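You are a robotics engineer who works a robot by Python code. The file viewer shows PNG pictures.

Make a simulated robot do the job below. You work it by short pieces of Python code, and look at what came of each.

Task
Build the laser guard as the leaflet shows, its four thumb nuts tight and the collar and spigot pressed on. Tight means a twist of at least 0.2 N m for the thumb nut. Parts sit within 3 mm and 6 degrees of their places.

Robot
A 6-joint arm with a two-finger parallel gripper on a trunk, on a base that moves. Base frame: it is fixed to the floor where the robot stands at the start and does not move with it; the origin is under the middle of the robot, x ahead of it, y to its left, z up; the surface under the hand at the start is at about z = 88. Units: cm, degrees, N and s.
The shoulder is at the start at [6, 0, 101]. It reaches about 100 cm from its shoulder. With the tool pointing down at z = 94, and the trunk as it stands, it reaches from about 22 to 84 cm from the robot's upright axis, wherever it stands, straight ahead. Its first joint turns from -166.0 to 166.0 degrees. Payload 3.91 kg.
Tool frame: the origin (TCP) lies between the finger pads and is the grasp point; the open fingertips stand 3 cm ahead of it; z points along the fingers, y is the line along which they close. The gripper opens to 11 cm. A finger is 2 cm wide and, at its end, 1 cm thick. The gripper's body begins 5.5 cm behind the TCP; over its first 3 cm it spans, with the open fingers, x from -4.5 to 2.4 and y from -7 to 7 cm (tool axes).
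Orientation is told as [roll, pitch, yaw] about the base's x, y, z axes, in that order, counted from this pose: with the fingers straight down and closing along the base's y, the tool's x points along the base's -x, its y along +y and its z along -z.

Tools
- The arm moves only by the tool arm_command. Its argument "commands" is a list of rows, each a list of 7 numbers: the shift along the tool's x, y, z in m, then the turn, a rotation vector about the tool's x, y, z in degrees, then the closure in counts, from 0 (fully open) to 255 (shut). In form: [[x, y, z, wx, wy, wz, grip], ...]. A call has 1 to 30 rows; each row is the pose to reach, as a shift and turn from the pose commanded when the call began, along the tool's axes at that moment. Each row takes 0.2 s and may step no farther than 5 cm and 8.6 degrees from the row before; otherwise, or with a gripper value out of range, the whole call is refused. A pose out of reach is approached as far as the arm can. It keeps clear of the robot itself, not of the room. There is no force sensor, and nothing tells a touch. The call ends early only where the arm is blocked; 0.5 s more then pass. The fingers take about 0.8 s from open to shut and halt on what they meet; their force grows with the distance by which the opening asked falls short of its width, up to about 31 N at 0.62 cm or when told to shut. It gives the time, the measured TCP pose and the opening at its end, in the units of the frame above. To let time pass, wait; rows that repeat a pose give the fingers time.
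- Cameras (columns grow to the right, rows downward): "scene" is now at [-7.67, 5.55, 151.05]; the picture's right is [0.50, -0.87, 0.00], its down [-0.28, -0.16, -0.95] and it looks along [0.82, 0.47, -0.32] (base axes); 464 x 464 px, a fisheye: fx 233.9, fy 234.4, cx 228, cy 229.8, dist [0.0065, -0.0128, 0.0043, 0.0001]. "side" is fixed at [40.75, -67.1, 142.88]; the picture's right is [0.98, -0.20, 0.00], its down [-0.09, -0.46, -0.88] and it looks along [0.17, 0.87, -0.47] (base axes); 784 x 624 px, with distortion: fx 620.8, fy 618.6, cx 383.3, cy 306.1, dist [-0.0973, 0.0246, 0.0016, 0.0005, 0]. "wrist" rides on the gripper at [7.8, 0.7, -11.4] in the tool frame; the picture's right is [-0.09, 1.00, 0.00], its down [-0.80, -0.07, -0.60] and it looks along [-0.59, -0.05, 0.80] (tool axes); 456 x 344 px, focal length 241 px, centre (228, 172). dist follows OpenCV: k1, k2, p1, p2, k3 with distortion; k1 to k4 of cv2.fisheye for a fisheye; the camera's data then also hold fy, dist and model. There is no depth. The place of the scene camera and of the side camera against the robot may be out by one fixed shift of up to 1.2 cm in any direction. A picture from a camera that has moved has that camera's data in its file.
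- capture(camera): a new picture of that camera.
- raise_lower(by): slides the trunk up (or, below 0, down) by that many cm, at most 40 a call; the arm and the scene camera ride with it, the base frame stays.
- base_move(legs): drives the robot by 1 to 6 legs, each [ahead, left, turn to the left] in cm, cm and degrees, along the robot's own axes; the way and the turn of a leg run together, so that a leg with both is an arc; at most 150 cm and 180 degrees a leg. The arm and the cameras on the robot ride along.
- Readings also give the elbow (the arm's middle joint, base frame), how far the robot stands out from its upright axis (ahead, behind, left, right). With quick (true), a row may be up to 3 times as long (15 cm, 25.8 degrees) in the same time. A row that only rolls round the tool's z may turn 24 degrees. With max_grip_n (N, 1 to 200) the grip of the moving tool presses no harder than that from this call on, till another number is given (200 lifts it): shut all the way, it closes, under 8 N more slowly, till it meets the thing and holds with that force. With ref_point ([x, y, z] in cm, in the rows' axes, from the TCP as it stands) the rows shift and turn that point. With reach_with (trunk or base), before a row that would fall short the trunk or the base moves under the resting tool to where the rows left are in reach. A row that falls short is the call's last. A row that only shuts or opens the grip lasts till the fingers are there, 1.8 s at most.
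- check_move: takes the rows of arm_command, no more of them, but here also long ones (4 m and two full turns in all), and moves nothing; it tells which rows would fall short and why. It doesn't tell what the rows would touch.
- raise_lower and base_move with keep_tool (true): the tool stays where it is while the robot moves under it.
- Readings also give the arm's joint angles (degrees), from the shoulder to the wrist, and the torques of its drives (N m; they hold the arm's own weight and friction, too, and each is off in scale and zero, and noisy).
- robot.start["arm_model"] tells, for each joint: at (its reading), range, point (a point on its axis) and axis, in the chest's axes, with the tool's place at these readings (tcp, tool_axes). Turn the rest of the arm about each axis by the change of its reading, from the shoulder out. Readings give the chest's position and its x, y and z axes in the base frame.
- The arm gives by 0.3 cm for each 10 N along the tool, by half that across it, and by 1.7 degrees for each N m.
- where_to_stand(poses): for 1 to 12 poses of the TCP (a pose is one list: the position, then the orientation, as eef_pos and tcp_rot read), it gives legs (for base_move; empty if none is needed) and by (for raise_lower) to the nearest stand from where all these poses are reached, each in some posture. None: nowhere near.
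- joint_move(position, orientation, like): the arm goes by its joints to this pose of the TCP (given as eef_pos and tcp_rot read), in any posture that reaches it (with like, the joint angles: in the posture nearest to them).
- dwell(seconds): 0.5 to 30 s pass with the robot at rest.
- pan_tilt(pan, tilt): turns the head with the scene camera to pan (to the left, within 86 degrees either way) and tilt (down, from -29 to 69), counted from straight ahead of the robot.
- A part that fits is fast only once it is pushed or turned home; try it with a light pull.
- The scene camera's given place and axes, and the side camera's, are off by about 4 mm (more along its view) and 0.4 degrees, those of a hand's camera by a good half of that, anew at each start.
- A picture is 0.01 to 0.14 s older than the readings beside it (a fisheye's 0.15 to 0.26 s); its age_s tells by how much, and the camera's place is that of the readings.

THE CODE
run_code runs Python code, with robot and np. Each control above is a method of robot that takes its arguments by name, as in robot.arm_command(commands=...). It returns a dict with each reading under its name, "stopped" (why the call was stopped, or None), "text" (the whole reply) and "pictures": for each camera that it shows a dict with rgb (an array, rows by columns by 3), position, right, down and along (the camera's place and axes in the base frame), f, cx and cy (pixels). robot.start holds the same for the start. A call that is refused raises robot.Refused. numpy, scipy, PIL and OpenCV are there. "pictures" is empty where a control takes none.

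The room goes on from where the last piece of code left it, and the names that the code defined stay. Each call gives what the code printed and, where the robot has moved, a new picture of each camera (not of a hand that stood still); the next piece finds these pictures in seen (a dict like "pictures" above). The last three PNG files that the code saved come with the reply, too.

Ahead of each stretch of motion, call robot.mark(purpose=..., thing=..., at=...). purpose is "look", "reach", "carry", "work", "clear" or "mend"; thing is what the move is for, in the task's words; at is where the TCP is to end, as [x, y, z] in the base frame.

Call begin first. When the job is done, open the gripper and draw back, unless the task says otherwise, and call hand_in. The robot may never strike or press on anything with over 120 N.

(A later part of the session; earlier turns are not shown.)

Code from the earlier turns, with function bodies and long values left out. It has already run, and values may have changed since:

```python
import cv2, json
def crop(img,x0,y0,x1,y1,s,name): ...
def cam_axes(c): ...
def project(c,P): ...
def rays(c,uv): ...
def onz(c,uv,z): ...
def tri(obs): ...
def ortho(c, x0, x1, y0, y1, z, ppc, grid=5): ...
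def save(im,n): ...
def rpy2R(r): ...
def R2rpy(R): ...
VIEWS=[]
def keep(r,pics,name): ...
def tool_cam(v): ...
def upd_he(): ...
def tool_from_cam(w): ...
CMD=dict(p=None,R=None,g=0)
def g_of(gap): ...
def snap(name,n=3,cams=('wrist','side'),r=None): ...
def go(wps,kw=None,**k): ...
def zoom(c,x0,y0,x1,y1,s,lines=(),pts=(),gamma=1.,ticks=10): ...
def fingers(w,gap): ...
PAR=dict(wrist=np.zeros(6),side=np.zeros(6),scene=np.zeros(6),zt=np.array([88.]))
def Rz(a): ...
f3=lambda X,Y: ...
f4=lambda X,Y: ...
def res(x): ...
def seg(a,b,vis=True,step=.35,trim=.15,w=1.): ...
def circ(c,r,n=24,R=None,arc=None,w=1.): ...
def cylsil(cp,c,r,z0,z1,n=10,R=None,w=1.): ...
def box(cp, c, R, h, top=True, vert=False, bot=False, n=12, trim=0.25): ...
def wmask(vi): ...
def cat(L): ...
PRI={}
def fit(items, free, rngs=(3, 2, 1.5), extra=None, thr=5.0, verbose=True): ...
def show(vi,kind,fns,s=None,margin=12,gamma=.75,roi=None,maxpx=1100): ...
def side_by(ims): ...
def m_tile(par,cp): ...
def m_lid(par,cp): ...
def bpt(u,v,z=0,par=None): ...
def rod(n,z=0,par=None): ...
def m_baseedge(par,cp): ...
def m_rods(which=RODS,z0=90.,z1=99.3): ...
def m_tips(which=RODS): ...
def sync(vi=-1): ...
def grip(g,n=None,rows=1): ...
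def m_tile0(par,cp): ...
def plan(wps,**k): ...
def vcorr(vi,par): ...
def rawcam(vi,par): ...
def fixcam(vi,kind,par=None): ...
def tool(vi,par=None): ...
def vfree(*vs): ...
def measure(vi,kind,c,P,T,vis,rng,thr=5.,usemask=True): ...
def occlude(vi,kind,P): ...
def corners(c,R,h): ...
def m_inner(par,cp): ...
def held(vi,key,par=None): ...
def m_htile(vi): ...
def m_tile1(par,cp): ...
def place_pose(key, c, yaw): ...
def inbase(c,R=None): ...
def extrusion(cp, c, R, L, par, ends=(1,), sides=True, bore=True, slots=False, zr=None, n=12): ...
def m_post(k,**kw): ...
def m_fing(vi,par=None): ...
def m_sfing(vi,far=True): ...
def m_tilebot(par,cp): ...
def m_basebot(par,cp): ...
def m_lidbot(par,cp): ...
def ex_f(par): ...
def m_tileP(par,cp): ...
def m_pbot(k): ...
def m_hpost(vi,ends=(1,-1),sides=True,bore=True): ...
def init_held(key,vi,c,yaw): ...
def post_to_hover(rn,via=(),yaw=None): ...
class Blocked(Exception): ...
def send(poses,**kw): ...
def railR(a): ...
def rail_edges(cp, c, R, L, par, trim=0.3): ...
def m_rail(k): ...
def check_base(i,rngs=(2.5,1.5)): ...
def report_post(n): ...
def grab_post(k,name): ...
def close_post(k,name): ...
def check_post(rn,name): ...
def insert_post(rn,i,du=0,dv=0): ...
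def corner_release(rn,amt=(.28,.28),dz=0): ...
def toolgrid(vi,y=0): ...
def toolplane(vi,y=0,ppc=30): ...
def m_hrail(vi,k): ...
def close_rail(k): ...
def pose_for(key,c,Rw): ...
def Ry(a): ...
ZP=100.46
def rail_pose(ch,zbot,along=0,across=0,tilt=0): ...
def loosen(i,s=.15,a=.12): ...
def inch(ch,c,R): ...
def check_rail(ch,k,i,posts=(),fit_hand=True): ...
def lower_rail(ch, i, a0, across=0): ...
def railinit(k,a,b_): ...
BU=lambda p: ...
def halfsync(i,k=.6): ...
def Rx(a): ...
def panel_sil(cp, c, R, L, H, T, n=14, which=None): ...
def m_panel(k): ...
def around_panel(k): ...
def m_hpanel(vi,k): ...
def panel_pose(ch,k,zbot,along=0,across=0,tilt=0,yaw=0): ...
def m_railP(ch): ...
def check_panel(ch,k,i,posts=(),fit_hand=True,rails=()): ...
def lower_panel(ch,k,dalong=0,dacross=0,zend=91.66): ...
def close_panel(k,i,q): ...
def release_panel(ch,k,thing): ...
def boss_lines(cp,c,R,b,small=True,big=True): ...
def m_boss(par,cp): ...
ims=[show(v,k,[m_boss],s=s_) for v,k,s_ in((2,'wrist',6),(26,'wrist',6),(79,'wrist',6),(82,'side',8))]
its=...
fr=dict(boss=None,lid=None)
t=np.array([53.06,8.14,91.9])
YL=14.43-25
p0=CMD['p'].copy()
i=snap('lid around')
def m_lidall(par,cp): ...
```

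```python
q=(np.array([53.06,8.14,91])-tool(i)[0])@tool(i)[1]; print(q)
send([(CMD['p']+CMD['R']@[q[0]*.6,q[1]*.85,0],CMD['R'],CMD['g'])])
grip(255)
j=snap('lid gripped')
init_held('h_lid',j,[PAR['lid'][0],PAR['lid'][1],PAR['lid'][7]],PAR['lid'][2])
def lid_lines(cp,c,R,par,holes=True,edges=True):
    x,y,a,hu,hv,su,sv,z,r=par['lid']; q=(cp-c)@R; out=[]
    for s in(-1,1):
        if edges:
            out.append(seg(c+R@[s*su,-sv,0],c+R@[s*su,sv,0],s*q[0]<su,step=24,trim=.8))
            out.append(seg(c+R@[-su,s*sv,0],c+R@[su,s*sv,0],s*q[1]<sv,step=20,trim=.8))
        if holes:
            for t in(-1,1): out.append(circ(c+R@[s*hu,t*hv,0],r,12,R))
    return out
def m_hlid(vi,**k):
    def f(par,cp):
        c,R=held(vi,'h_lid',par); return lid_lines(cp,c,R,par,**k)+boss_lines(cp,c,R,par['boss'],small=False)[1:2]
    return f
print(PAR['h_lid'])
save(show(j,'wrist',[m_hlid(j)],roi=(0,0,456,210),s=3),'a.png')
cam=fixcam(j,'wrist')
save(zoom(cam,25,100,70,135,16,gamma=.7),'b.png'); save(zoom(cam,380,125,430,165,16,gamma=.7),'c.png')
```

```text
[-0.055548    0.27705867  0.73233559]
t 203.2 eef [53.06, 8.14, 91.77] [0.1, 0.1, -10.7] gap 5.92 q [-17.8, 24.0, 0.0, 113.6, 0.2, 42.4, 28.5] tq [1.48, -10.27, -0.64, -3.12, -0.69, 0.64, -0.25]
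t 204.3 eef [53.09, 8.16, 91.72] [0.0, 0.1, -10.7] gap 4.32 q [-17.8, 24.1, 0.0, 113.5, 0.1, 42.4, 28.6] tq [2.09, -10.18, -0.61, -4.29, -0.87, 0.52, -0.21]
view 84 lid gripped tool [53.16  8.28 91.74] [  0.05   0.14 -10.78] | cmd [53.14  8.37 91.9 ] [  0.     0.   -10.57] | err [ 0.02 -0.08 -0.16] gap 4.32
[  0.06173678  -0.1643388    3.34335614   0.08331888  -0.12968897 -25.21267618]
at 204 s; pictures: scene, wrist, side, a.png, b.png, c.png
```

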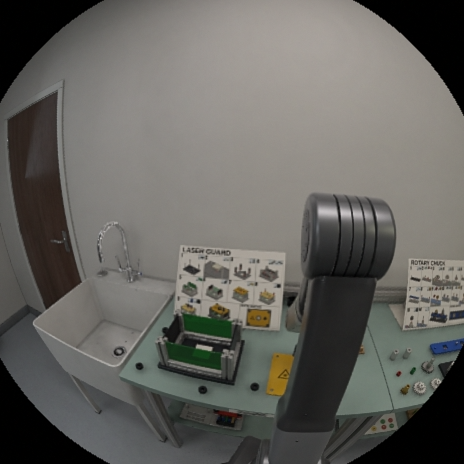

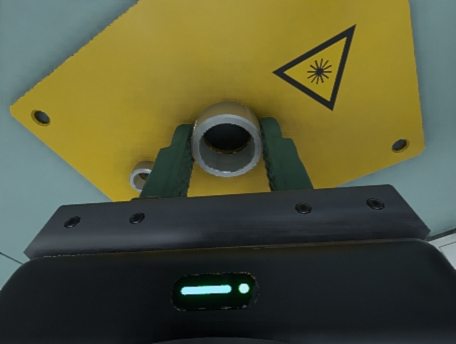

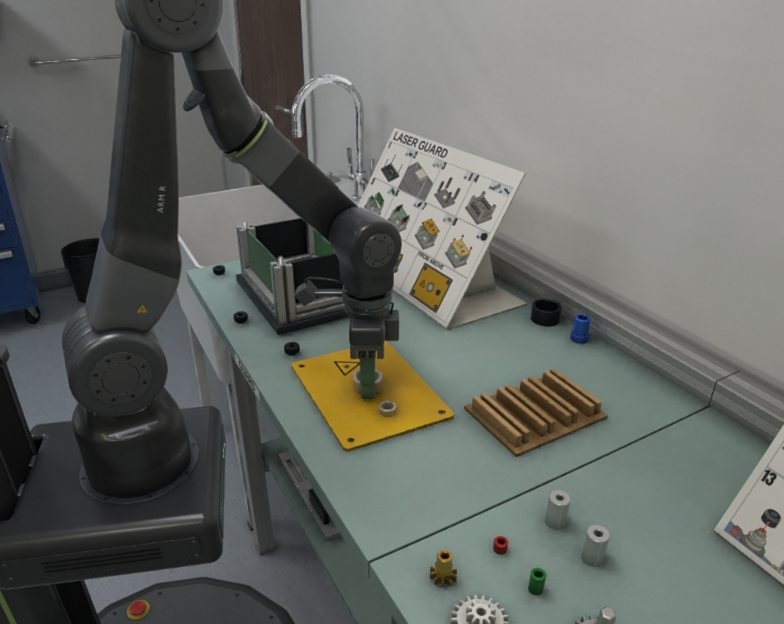

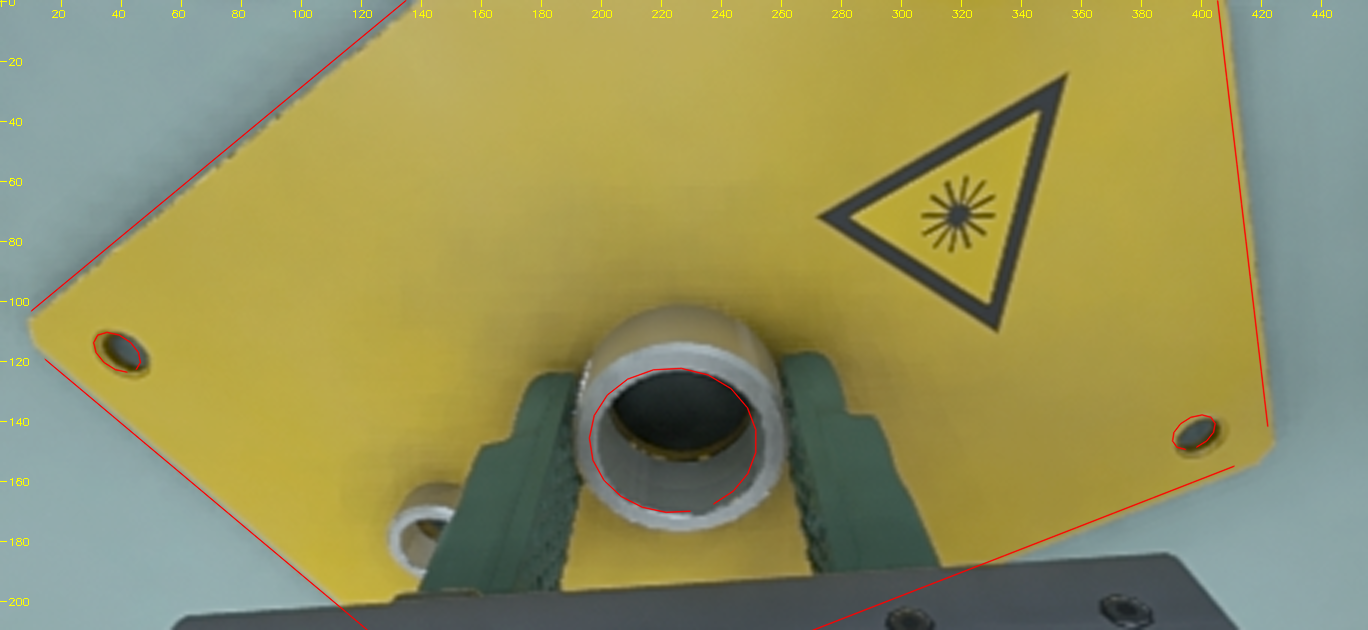

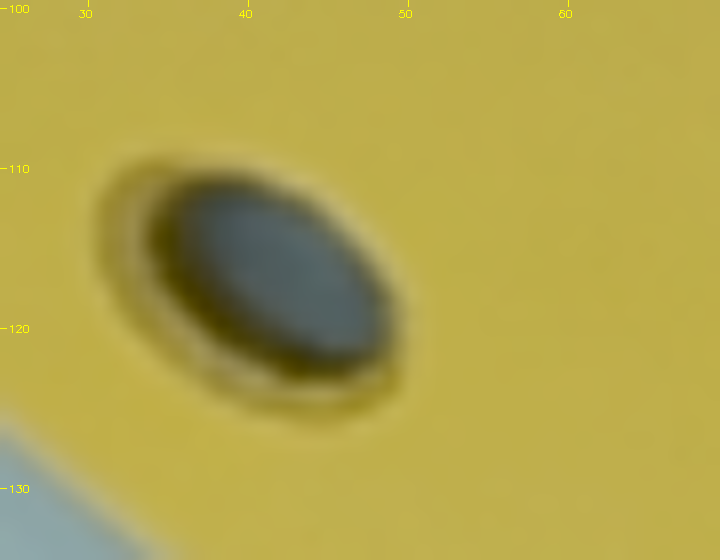

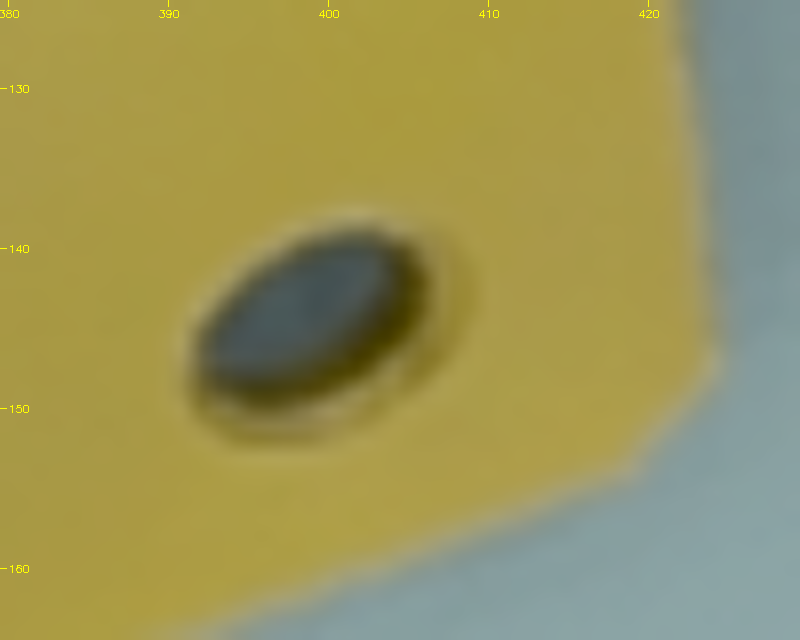

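```python
PRI['h_lid']=(PAR['h_lid'].copy(),np.array([.3,.3,.15,.3,.3,.5]))
VIEWS[j]['occ']=[]
fit([(j,'wrist',m_hlid(j))],dict(h_lid=None),rngs=(4,2,1.5))
NUT0={'N1':(48.4,60.8),'N2':(29.5,56),'N3':(34.3,35),'N4':(42.8,22.3)}
NV={}
for k,(x,y) in NUT0.items():
    NV[k]=[]
    for vi in range(len(VIEWS)):
        if 'wrist' not in VIEWS[vi]['pics']: continue
        c=fixcam(vi,'wrist'); P=np.array([[x,y,89.5]]); d=((P-c['position'])@c['along'])[0]
        if d<3: continue
        u=project(c,P)[0]
        if 15<u[0]<441 and 12<u[1]<180: NV[k].append((vi,round(d),u.round(0).astype(int).tolist()))
    print(k,NV[k])
def sheet(k,lst,fns=None,half=2.6,px=220,cols=5):
    ims=[]
    for vi in lst:
        c=fixcam(vi,'wrist'); P=np.array([[*(PAR[k][:2] if k in PAR else NUT0[k]),89.2]]); d=((P-c['position'])@c['along'])[0]; u=project(c,P)[0]; h=int(half*241/d)
        s=px/(2*h); M=np.array([[s,0,px/2-u[0]*s],[0,s,px/2-u[1]*s]])
        im=cv2.warpAffine(c['rgb'],M,(px,px),flags=cv2.INTER_CUBIC); im=(255*(im/255.)**.55).astype(np.uint8).copy()
        for fn in fns or []:
            for L_,T_,w_ in fn(PAR,c['position']):
                if w_.any(): cv2.polylines(im,[((project(c,L_)@M[:,:2].T+M[:,2])*16).astype(np.int32)],False,(255,0,0),1,cv2.LINE_AA,4)
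        cv2.putText(im,str(vi),(4,16),0,.6,(255,255,0),2); ims.append(im)
    while len(ims)%cols: ims.append(np.zeros_like(ims[0]))
    return np.vstack([np.hstack(ims[a:a+cols]) for a in range(0,len(ims),cols)])
save(sheet('N1',[v[0] for v in NV['N1']][:25]),'a.png')
save(np.vstack([sheet(k,[v[0] for v in NV[k]][:10]) for k in('N2','N3')]),'b.png')
save(sheet('N4',[v[0] for v in NV['N4']][:20]),'c.png')
```

```text
h_lid [ -0.001   0.001   3.338   0.146  -0.296 -25.03 ] sd [0.005 0.008 0.007 0.062 0.109 0.041]
84w:81/0.20
N1 [(0, 33, [291, 45]), (7, 28, [385, 142]), (11, 29, [253, 142]), (12, 25, [255, 159]), (13, 25, [255, 159]), (14, 33, [282, 62]), (15, 23, [308, 94]), (16, 23, [309, 96]), (17, 23, [307, 96]), (18, 23, [306, 96]), (21, 41, [279, 153]), (26, 40, [399, 141]), (31, 32, [436, 52]), (48, 31, [290, 155]), (49, 30, [295, 156]), (73, 34, [285, 124]), (74, 33, [290, 128]), (75, 27, [303, 161]), (76, 27, [302, 160]), (79, 33, [431, 114]), (80, 32, [440, 116])]
N2 [(19, 18, [228, 36]), (20, 18, [230, 36]), (21, 29, [294, 18]), (22, 19, [330, 29]), (23, 19, [328, 35]), (24, 22, [397, 111]), (25, 22, [399, 109])]
N3 [(21, 30, [118, 20]), (22, 19, [62, 33]), (23, 20, [64, 38]), (24, 22, [164, 108]), (25, 22, [164, 106]), (36, 25, [420, 63]), (37, 24, [425, 59]), (42, 26, [285, 73]), (43, 25, [284, 69]), (44, 16, [316, 103]), (45, 16, [312, 103]), (61, 28, [397, 49]), (62, 27, [402, 54]), (67, 30, [278, 61]), (68, 28, [278, 65]), (69, 22, [291, 84]), (70, 22, [292, 85])]
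N4 [(21, 33, [26, 68]), (24, 25, [36, 156]), (25, 25, [35, 156]), (26, 32, [169, 52]), (27, 22, [143, 81]), (28, 22, [146, 83])]
at 204 s; pictures: a.png, b.png, c.png
```

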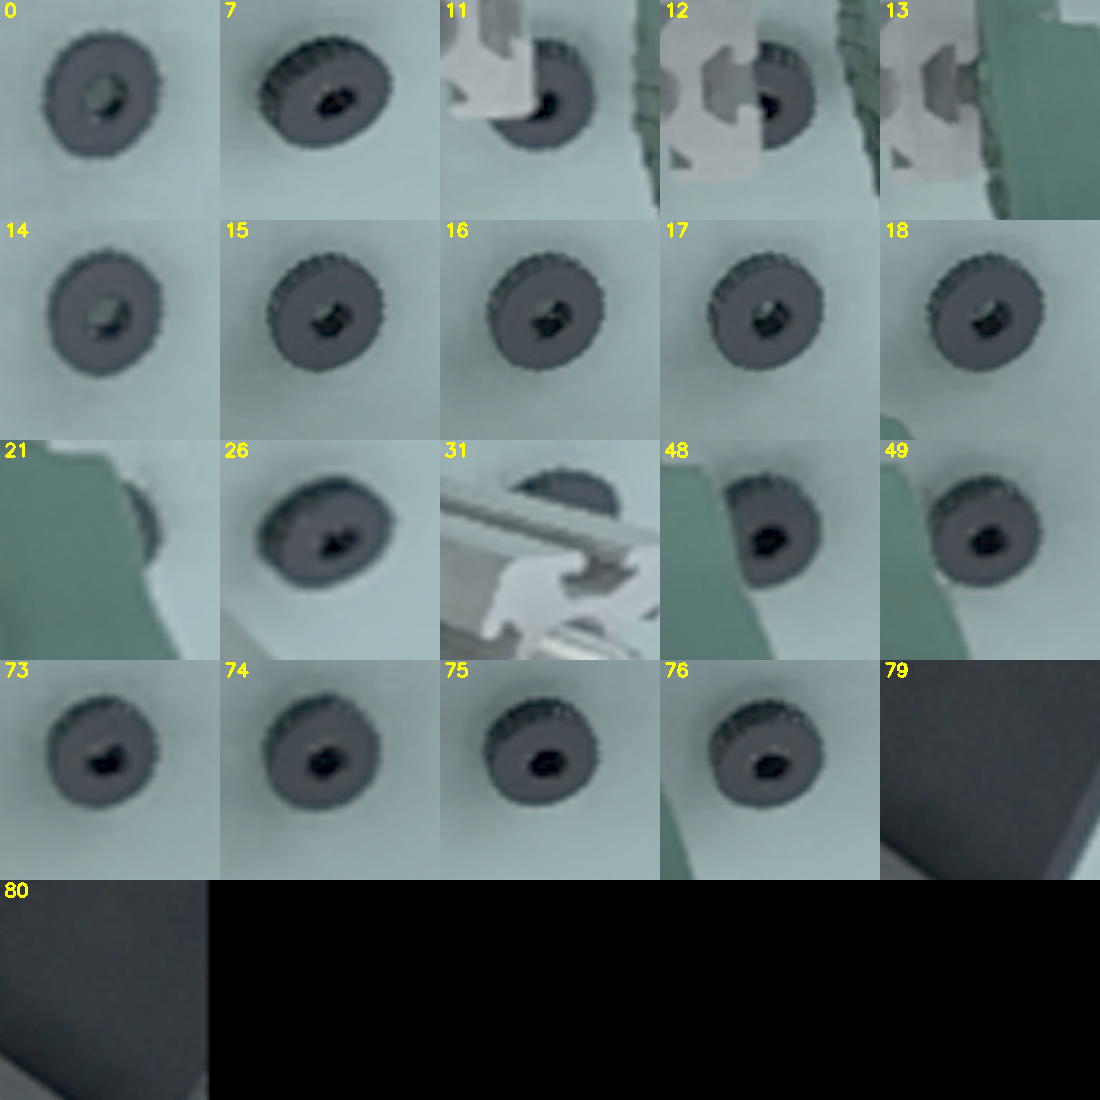

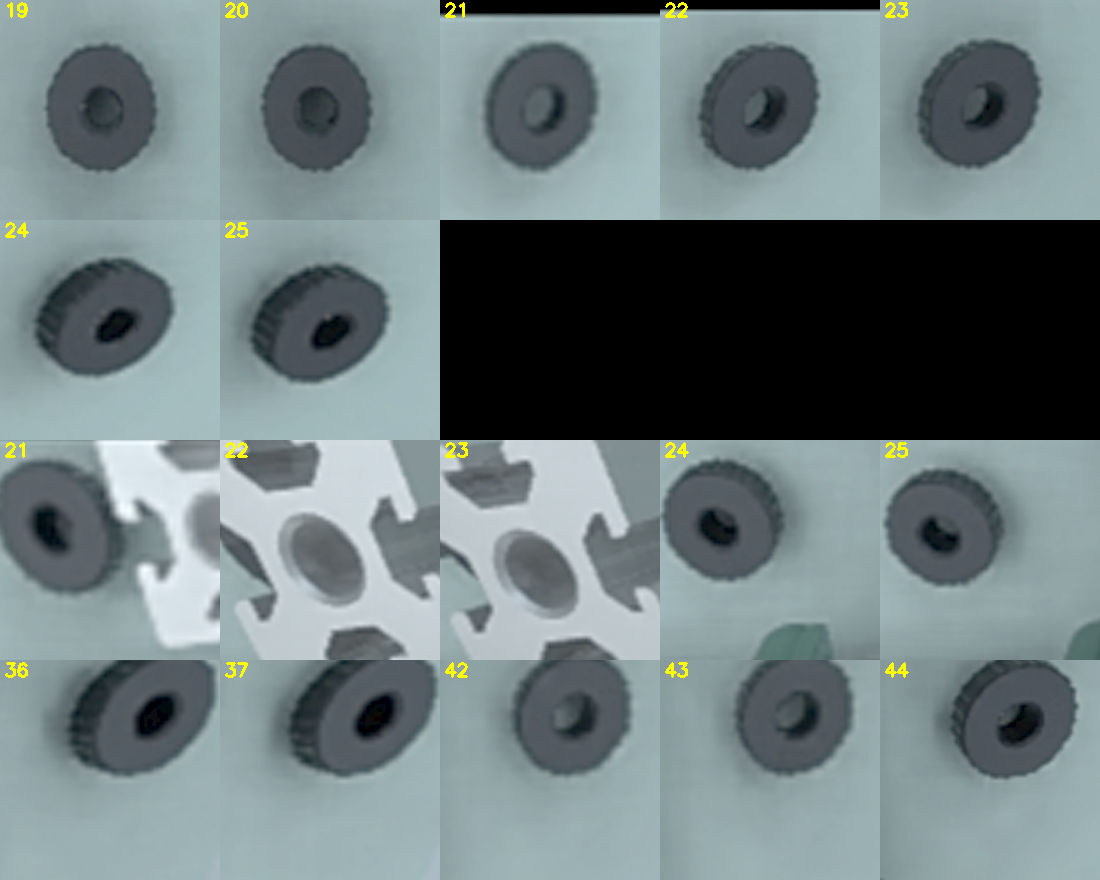

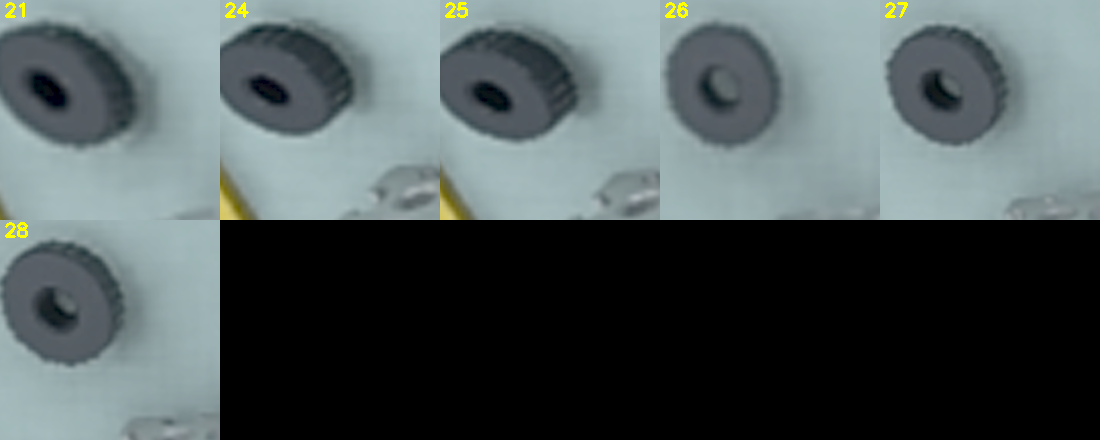

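```python
PAR['nut']=np.array([1.25,89.5,.95,.42])  # head radius, top z, head height, hole r
def nut_lines(cp,c,R,par,hole=True):
    rn,zt,hh,rh=par['nut']; d=(cp-c)@R; a0=np.degrees(np.arctan2(d[1],d[0])); D=np.hypot(d[0],d[1])
    out=[circ(c,rn,14,R,arc=(a0+95,a0+265))]
    steep=D>rn*1.3
    out.append(circ(c-R[:,2]*(hh if steep else 0),rn,12,R,arc=(a0-75,a0+75)))
    if hole: out.append(circ(c,rh,7,R,arc=(a0+110,a0+250),w=.6))
    return out
def m_nut(k):
    return lambda par,cp: nut_lines(cp,np.array([*par[k][:2],par['nut'][1]]),np.eye(3),par)
GOOD={'N1':[0,7,14,15,18,26,49,73,74,75,76],'N2':[19,20,21,22,23,24,25],'N3':[24,25,36,37,42,43,44,45,61,62,67,68,69,70],'N4':[21,24,25,26,27,28]}
for k in NUT0:
    # first guess from the dark blob
    pts=[]
    for vi in GOOD[k]:
        c=fixcam(vi,'wrist'); P=np.array([[*NUT0[k],89.2]]); d=((P-c['position'])@c['along'])[0]; u=project(c,P)[0]; h=int(3.4*241/d)
        x0,y0=int(max(0,u[0]-h)),int(max(0,u[1]-h)); g=c['rgb'][y0:int(u[1]+h),x0:int(u[0]+h)].astype(float)
        m=((g[...,1]<75)&(np.abs(g[...,1]-g[...,0])<22)).astype(np.uint8); n,lab,st,cen=cv2.connectedComponentsWithStats(m)
        if n>1:
            b=1+np.argmin(np.linalg.norm(cen[1:]+[x0,y0]-u,axis=1)+1000*(st[1:,4]<80)); pts.append(onz(c,np.array([cen[b]+[x0,y0]]),89.05)[0][:2])
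    PAR[k]=np.median(pts,0); print(k,PAR[k],np.std(pts,0))
its=[(vi,'wrist',m_nut(k)) for k in GOOD for vi in GOOD[k]]
fit(its,dict(nut=None,N1=None,N2=None,N3=None,N4=None),rngs=(4,2.5,1.5),thr=4)
save(np.vstack([sheet(k,GOOD[k][:5],[m_nut(k)]) for k in GOOD]),'a.png')
cs=fixcam(82,'side')
save(np.hstack([np.array(zoom(cs,u[0]-15,u[1]-15,u[0]+15,u[1]+15,12,[l[0] for l in m_nut(k)(PAR,cs['position'])],gamma=.5))[:350,:350] for k in('N2','N3','N4') for u in [project(cs,np.array([[*PAR[k],89]]))[0].round()]]),'b.png')
save(np.hstack([np.array(zoom(cs,u[0]-15,u[1]-15,u[0]+15,u[1]+15,12,[],gamma=.5))[:350,:350] for k in('N2','N3','N4') for u in [project(cs,np.array([[*PAR[k],89]]))[0].round()]]),'c.png')
```

```text
N1 [48.07454156 60.41765861] [0.09758356 0.14028644]
N2 [29.46639223 55.68846029] [0.07571254 0.05114244]
N3 [34.23646237 33.76399886] [0.16960728 0.07978319]
N4 [42.44731977 21.41648201] [0.11938415 0.12007531]
nut [ 1.255 89.306  0.845  0.468] sd [0.003 0.011 0.017 0.007]
N1 [48.156 60.623] sd [0.006 0.006]
N2 [29.522 55.799] sd [0.005 0.006]
N3 [34.134 33.801] sd [0.006 0.004]
N4 [42.554 21.189] sd [0.007 0.008]
0w:33/0.14 7w:33/0.17 14w:33/0.12 15w:33/0.12 18w:33/0.15 26w:33/0.19 49w:7/0.21 73w:33/0.39 74w:33/0.36 75w:33/0.38 76w:24/0.40 19w:33/0.41 20w:27/0.95 21w:33/0.19 22w:33/0.11 23w:33/0.39 24w:21/0.86 25w:33/0.63 24w:30/1.03 25w:33/0.46 36w:33/0.27 37w:33/0.24 42w:33/0.30 43w:33/0.20 44w:32/0.56 45w:18/0.89 61w:33/0.41 62w:33/0.33 67w:33/0.21 68w:33/0.15 69w:30/0.86 70w:33/0.71 21w:33/0.09 24w:33/0.66 25w:33/0.32 26w:33/0.22 27w:33/0.34 28w:33/0.22
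at 204 s; pictures: a.png, b.png, c.png
```

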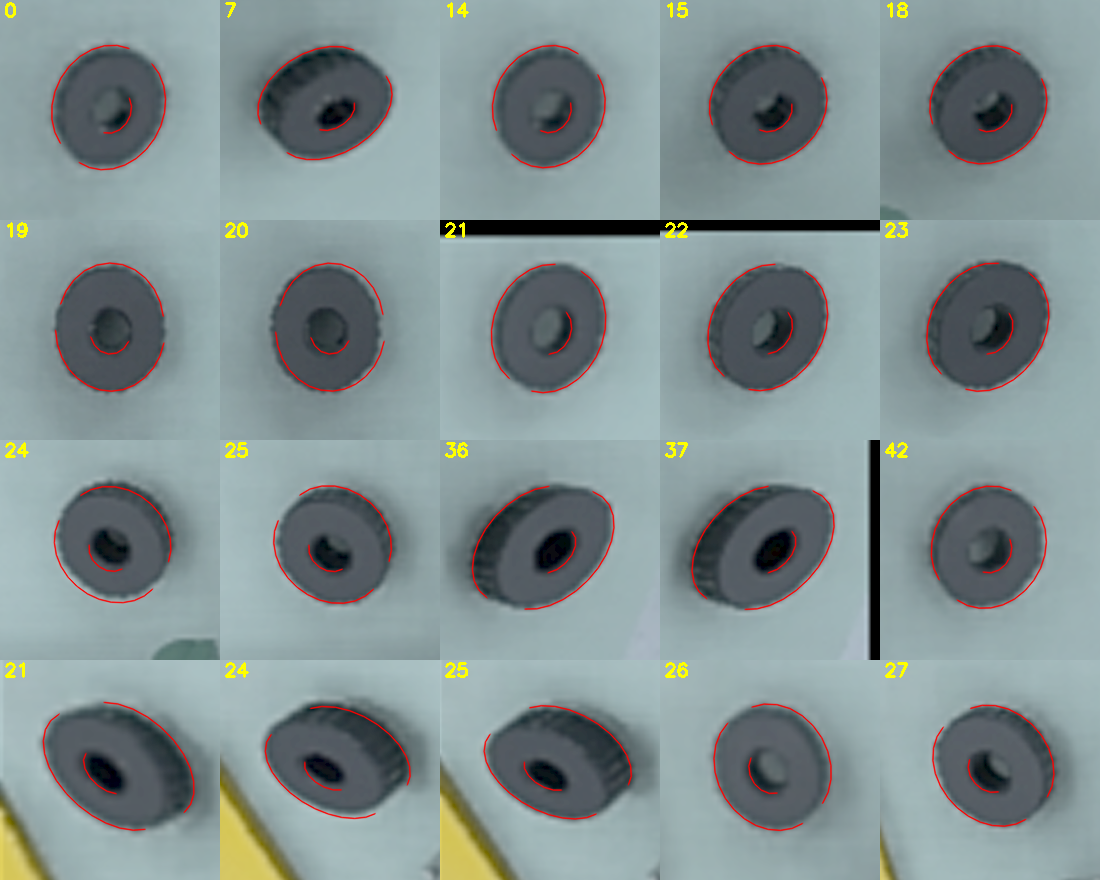

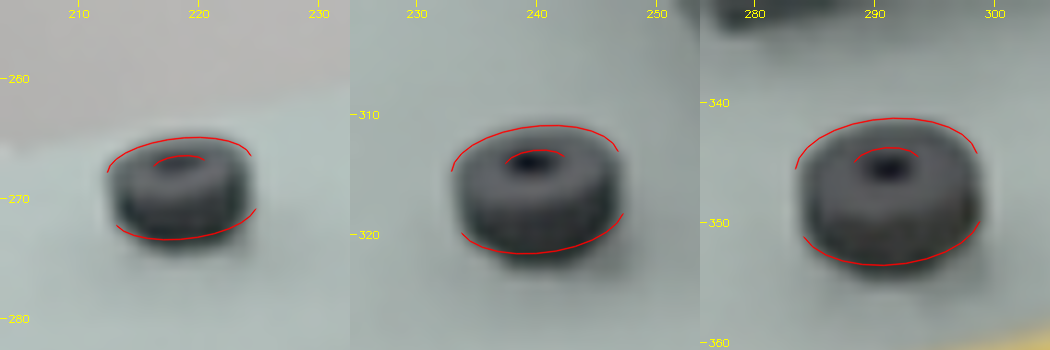

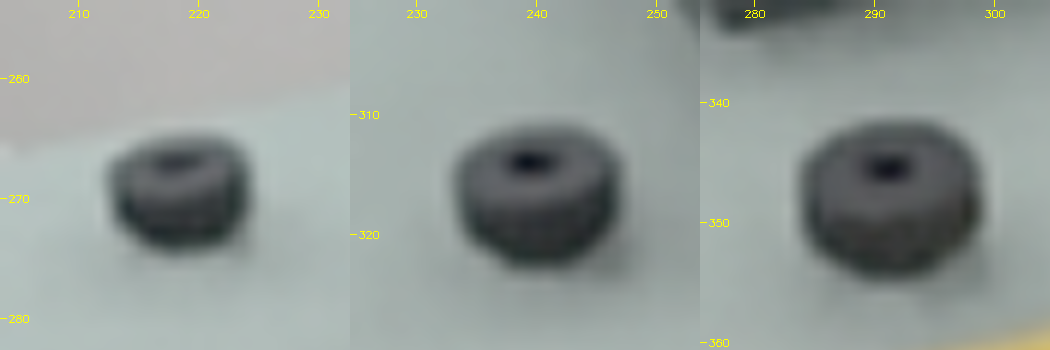

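```python
c=fixcam(75,'wrist'); E=onz(c,np.array([[390.5,10],[344,180]]),87.95); e0,e1=inbase(E[0]),inbase(E[1]); print(e0,e1)
PAR['tedge']=np.array([e0[1]+(e1[1]-e0[1])*(0-e0[0])/(e1[0]-e0[0]),(e1[1]-e0[1])/(e1[0]-e0[0]),87.95])
def m_tedge(par,cp):
    v0,k,z=par['tedge']; return [seg(bpt(-12,v0-12*k,z),bpt(16,v0+16*k,z),step=30)]
X,res=tri([(fixcam(73,'wrist'),np.array([402.5,71.5])),(fixcam(75,'wrist'),np.array([429.5,81.5])),(fixcam(74,'wrist'),np.array([409.5,71]))]); print(X,res)
for v in (0,7,14,15,73,74,75): VIEWS[v].setdefault('occ',[])
PRI['tedge']=(PAR['tedge'].copy(),np.array([1,.05,.3]))
fit([(v,'wrist',m_tedge) for v in (0,7,14,15,26,49,73,74,75)],dict(tedge=None),rngs=(3,2,1.5),thr=2.5)
save(show(75,'wrist',[m_tedge],roi=(250,0,456,200),s=4),'a.png'); save(show(7,'wrist',[m_tedge],roi=(250,0,456,200),s=4),'b.png')
```

```text
[-5.22  23.642 87.95 ] [12.544 23.387 87.95 ]
[42.32790251 98.3499987  54.13890013] [array([-0.4,  0.2]), array([ 0.3, -0.4]), array([0.2, 0.2])]
tedge [23.527  0.002 88.015] sd [0.016 0.001 0.032]
0w:11/0.38 7w:10/0.11 14w:15/0.30 15w:16/0.24 26w:17/0.17 49w:22/0.10 73w:23/0.30 74w:23/0.22 75w:19/0.79
at 204 s; pictures: a.png, b.png
```

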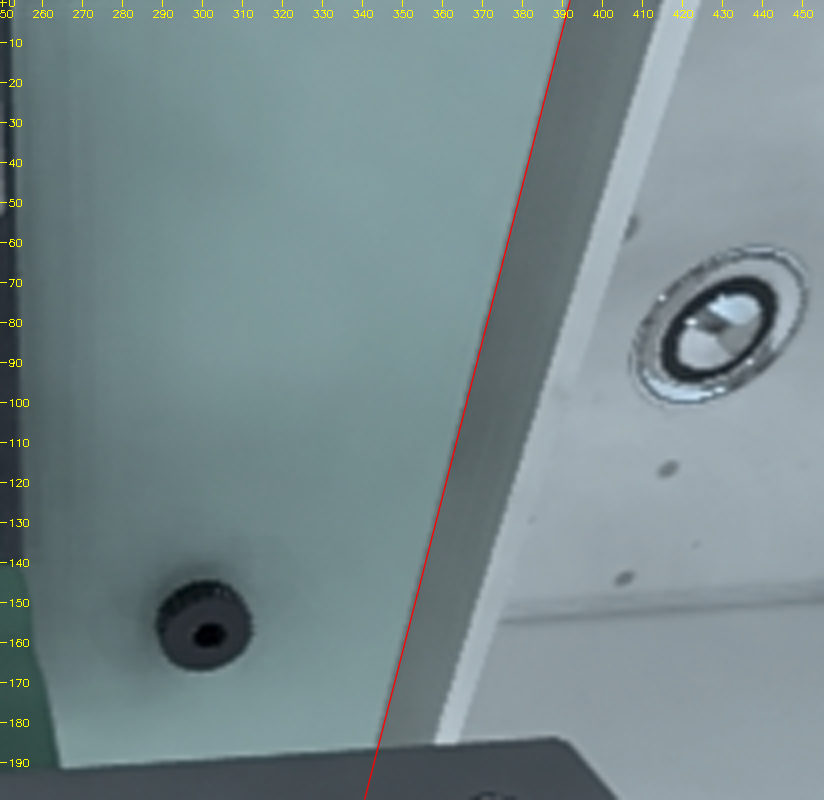

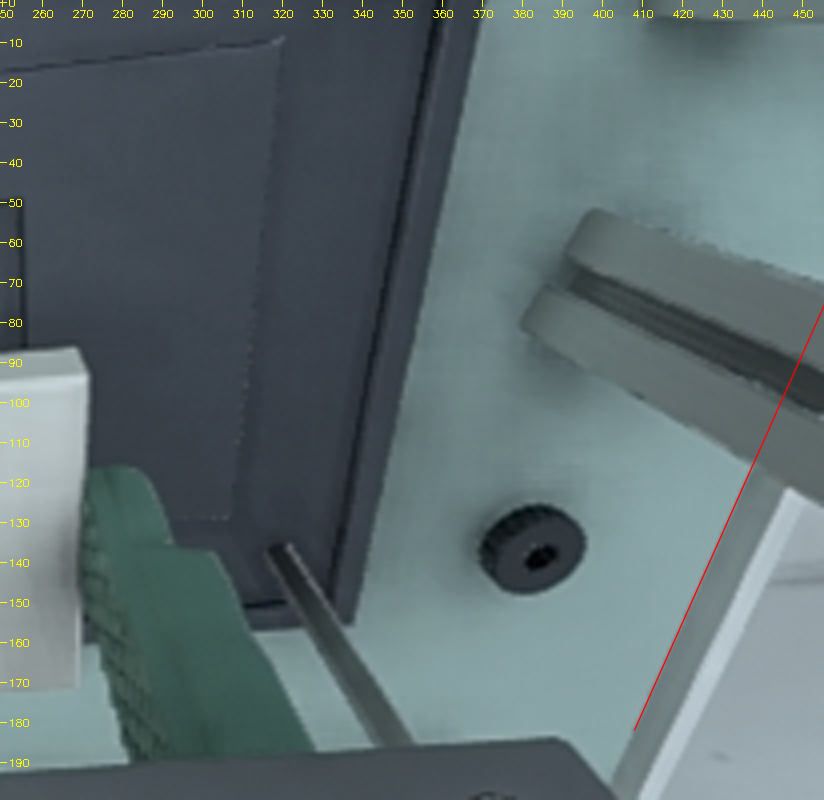

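```python
LT=.45; b=PAR['base']
def lid_pose(ztop,du=0,dv=0,dyaw=0): return place_pose('h_lid',bpt(du,dv,ztop),b[2]+dyaw)
pp,rr=lid_pose(101.61+.8+LT); print(pp,rr)
robot.mark(purpose='carry',thing='lid',at=list(pp.round(1)))
p0=CMD['p'].copy(); d=pp-p0; d[2]=0; d/=np.linalg.norm(d)
go([(p0+[0,0,3],None,None,6),(p0+d*1.5+[0,0,10],None,None,14),(np.r_[(p0+d*5)[:2],pp[2]+2.5],None,None,14),(pp+[0,0,2.5],rr,None,16),(pp,rr,None,4)],blend=2.)
i=snap('lid hover')
VIEWS[i]['occ']=[]
fit([(i,'wrist',m_hlid(i))],dict(h_lid=None),rngs=(4,2,1.5))
save(show(i,'wrist',[m_hlid(i),m_tedge,m_nut('N1')],roi=(0,0,456,210),s=3),'a.png')
save(show(i,'side',[m_hlid(i),m_tips],s=7),'b.png')
print(inbase(*held(i,'h_lid')))
```

```text
[ 45.88555012  41.61691488 106.19795001] [ 0.07756746  0.31751197 -7.79352017]
t 209.5 eef [45.87, 41.47, 106.05] [-0.2, 0.2, -8.0] gap 4.32 q [-62.4, 23.8, 0.0, 84.0, 0.2, 72.5, 70.4] tq [2.76, -15.25, -0.74, -9.21, -1.5, 0.55, -0.38]
view 85 lid hover tool [ 45.88  41.63 106.02] [-0.17  0.33 -7.99] | cmd [ 45.89  41.62 106.2 ] [ 0.08  0.32 -7.79] | err [-0.    0.01 -0.18] gap 4.32
h_lid [ -0.011   0.002   3.343   0.122  -0.26  -24.902] sd [0.005 0.008 0.007 0.062 0.116 0.044]
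85w:79/0.16
Traceback (most recent call last):
  File "code94", line 11, in <module>
    save(show(i,'side',[m_hlid(i),m_tips],s=7),'b.png')
         ~~~~^^^^^^^^^^^^^^^^^^^^^^^^^^^^^^^^^
  File "code11", line 93, in show
    for fn in fns: L+=[l[0] for l in fn(PAR,c['position']) if l[2].any()]
                                     ~~^^^^^^^^^^^^^^^^^^^
TypeError: m_tips() takes from 0 to 1 positional arguments but 2 were given
at 209 s; pictures: scene, wrist, side, a.png
```

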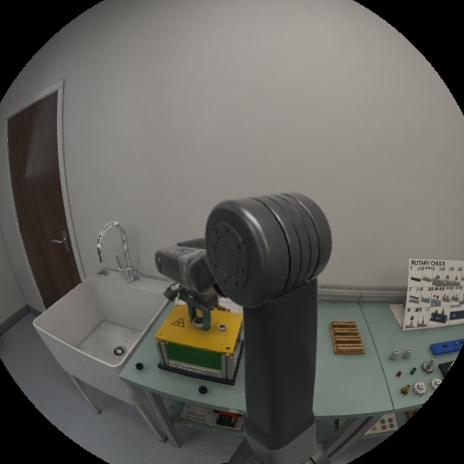

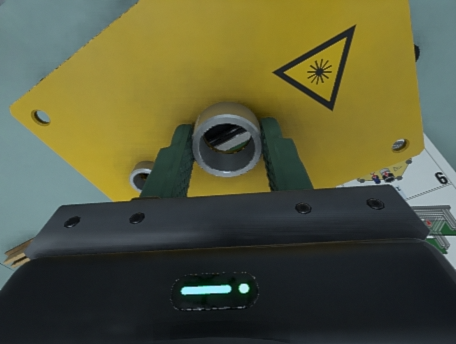

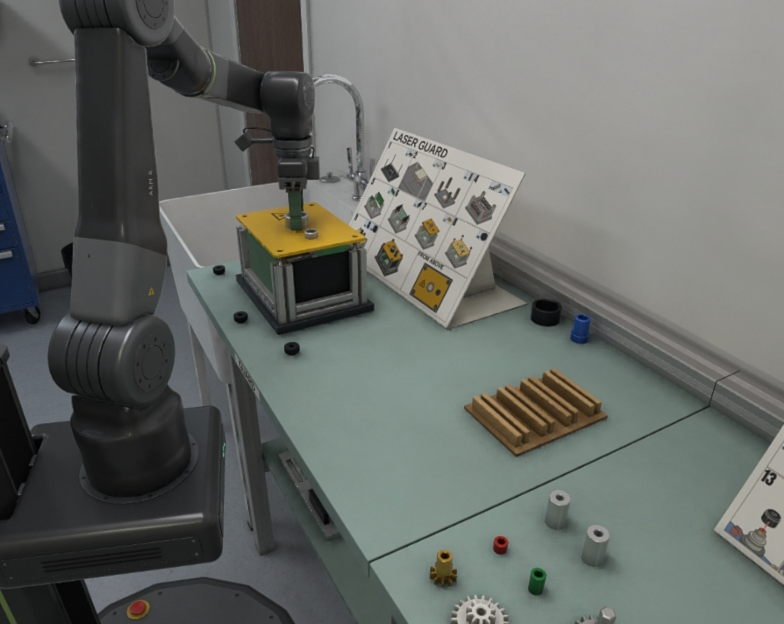

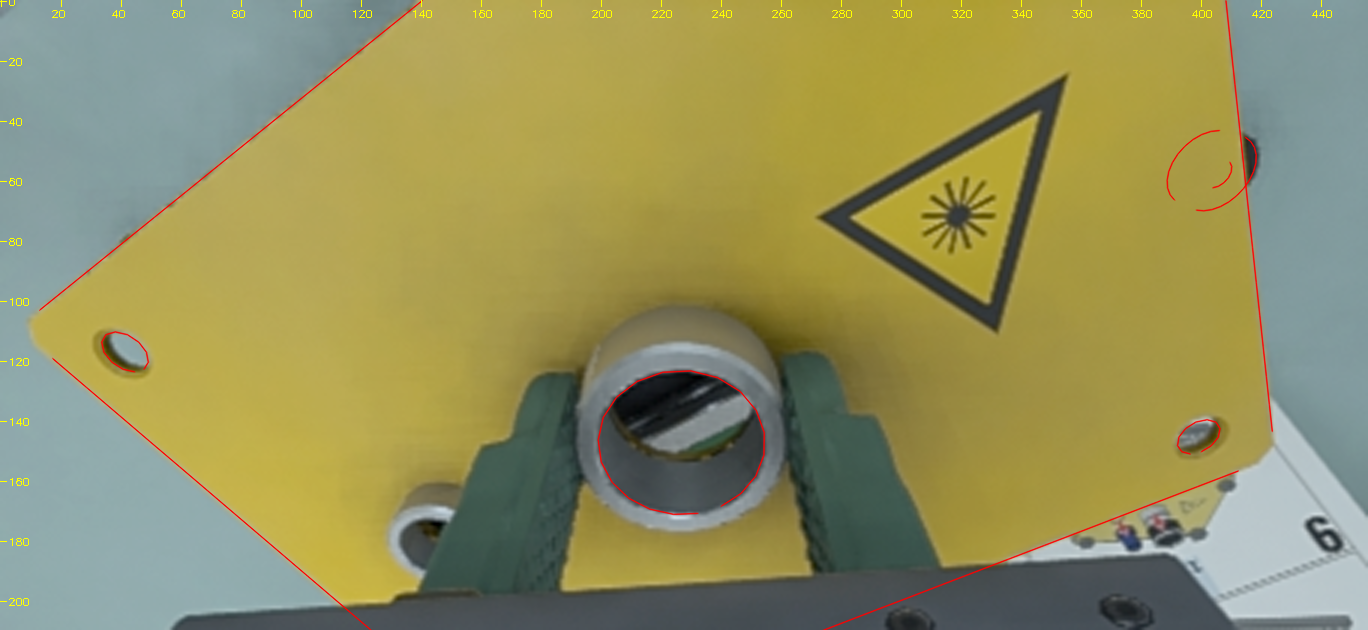

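```python
print(inbase(*held(i,'h_lid')))
cam=fixcam(i,'wrist')
save(zoom(cam,395,35,430,75,20,[l[0] for l in m_nut('N1')(PAR,cam['position'])],gamma=.6),'a.png')
save(show(i,'side',[m_hlid(i),m_tips(),m_post('NR'),m_post('FR'),m_post('NL')],s=8,roi=(228,195,378,285)),'b.png')
save(zoom(cam,195,110,260,175,14,[l[0] for l in m_railP('far')(PAR,cam['position'])],gamma=.6),'c.png')
```

```text
(array([  0.001,  -0.005, 102.674]), array([-0.19,  0.14, -0.32]))
at 209 s; pictures: a.png, b.png, c.png
```

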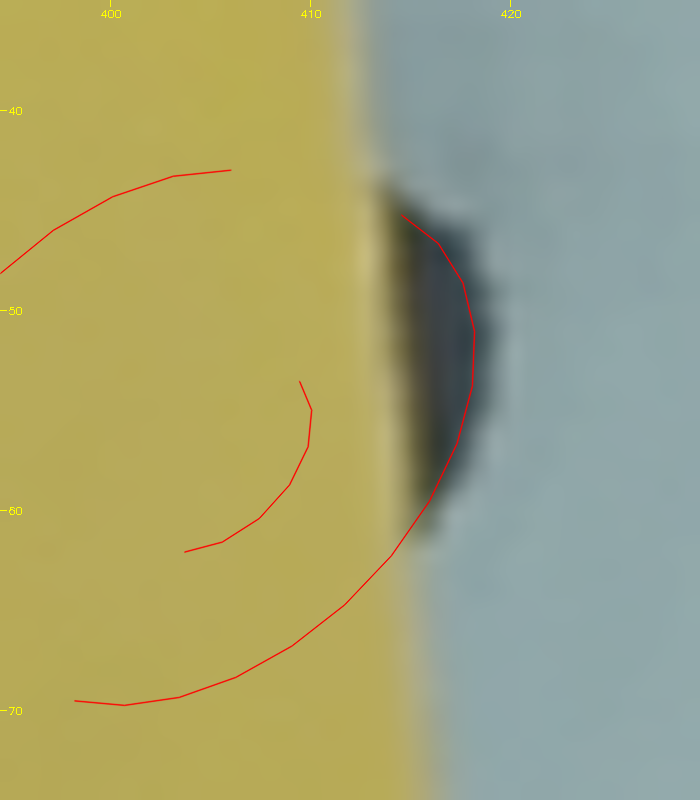

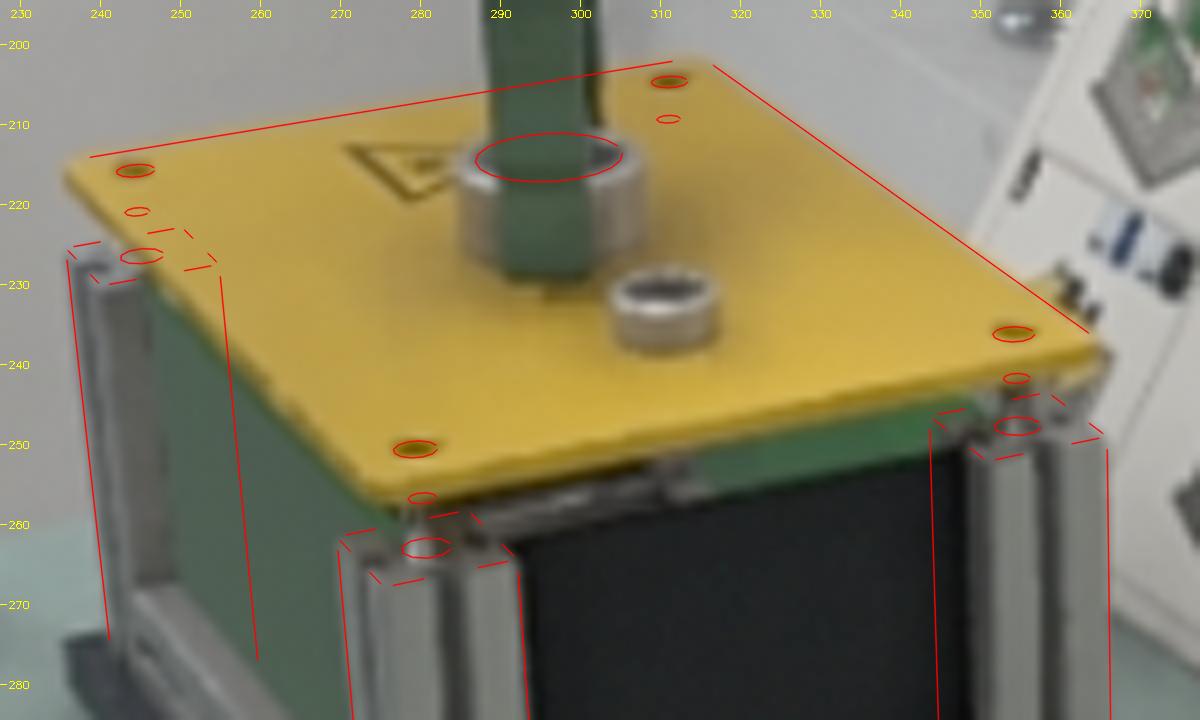

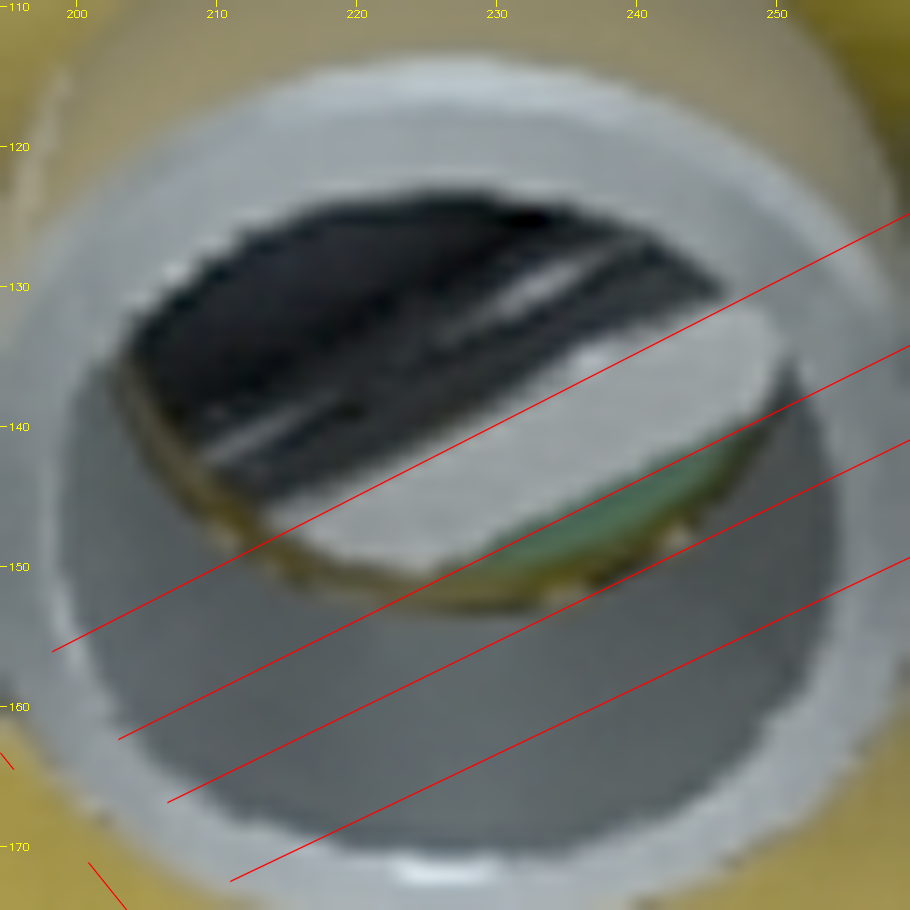

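```python
def m_sliver(par,cp):
    c=np.array([*par['N1'],par['nut'][1]]); d=cp-c; a0=np.degrees(np.arctan2(d[1],d[0]))
    L=circ(c,par['nut'][0],60); uv=project(fixcam(i,'wrist'),L[0]) if 'SLV' not in globals() else None
    return [(L[0],L[1],SLV)]
L_=circ(np.array([*PAR['N1'],PAR['nut'][1]]),PAR['nut'][0],60); uv=project(cam,L_[0]); SLV=((uv[:,0]>416.2)).astype(float)
fit([(i,'side',m_hlid(i)),(i,'wrist',m_sliver)],loosen(i,.1,.1),rngs=(2,1.5))
print(inbase(*held(i,'h_lid')))
halfsync(i,.7)
p1,r1=lid_pose(101.61+.15+LT); p2,_=lid_pose(ZP+LT+.3)
print(CMD['p'],p1,r1)
go([(p1,r1,None,1.5),(p2,r1,None,1.0)],blend=.1)
i=snap('lid entered')
VIEWS[i]['occ']=[]
fit([(i,'wrist',m_hlid(i))],dict(h_lid=None),rngs=(4,2,1.5))
print(inbase(*held(i,'h_lid')))
cam=fixcam(i,'wrist')
save(np.hstack([np.array(zoom(cam,22,95,62,135,14,gamma=.7))[:550,:550],np.array(zoom(cam,380,125,420,165,14,gamma=.7))[:550,:550]]),'a.png')
save(show(i,'side',[m_hlid(i),m_tips()],s=8,roi=(228,195,378,285)),'b.png')
```

```text
v85 [-0.025 -0.096  0.063 -0.075 -0.051  0.03 ] sd [0.027 0.046 0.02  0.048 0.063 0.061]
85s:103/0.11 85w:11/0.03
(array([ -0.042,  -0.108, 102.746]), array([-0.27,  0.12, -0.29]))
[ 45.87267307  41.54937613 106.08863053] [ 45.87357101  41.61841991 105.55257256] [ 0.06267348  0.27752931 -7.66509134]
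t 211.2 eef [45.92, 41.5, 104.55] [0.2, 0.2, -7.7] gap 4.32 q [-62.3, 24.5, 0.0, 85.6, 0.4, 69.6, 69.9] tq [2.36, -15.9, -0.56, -9.1, -1.66, 0.5, -0.41]
view 86 lid entered tool [ 45.86  41.46 104.59] [ 0.28  0.27 -7.79] | cmd [ 45.87  41.62 104.55] [ 0.06  0.28 -7.67] | err [-0.01 -0.16  0.04] gap 4.32
h_lid [ -0.008  -0.005   3.337   0.128  -0.439 -24.754] sd [0.005 0.009 0.007 0.062 0.113 0.047]
86w:76/0.18
(array([ -0.059,  -0.142, 101.252]), array([ 0.15, -0.27, -0.27]))
at 211 s; pictures: scene, wrist, side, a.png, b.png
```

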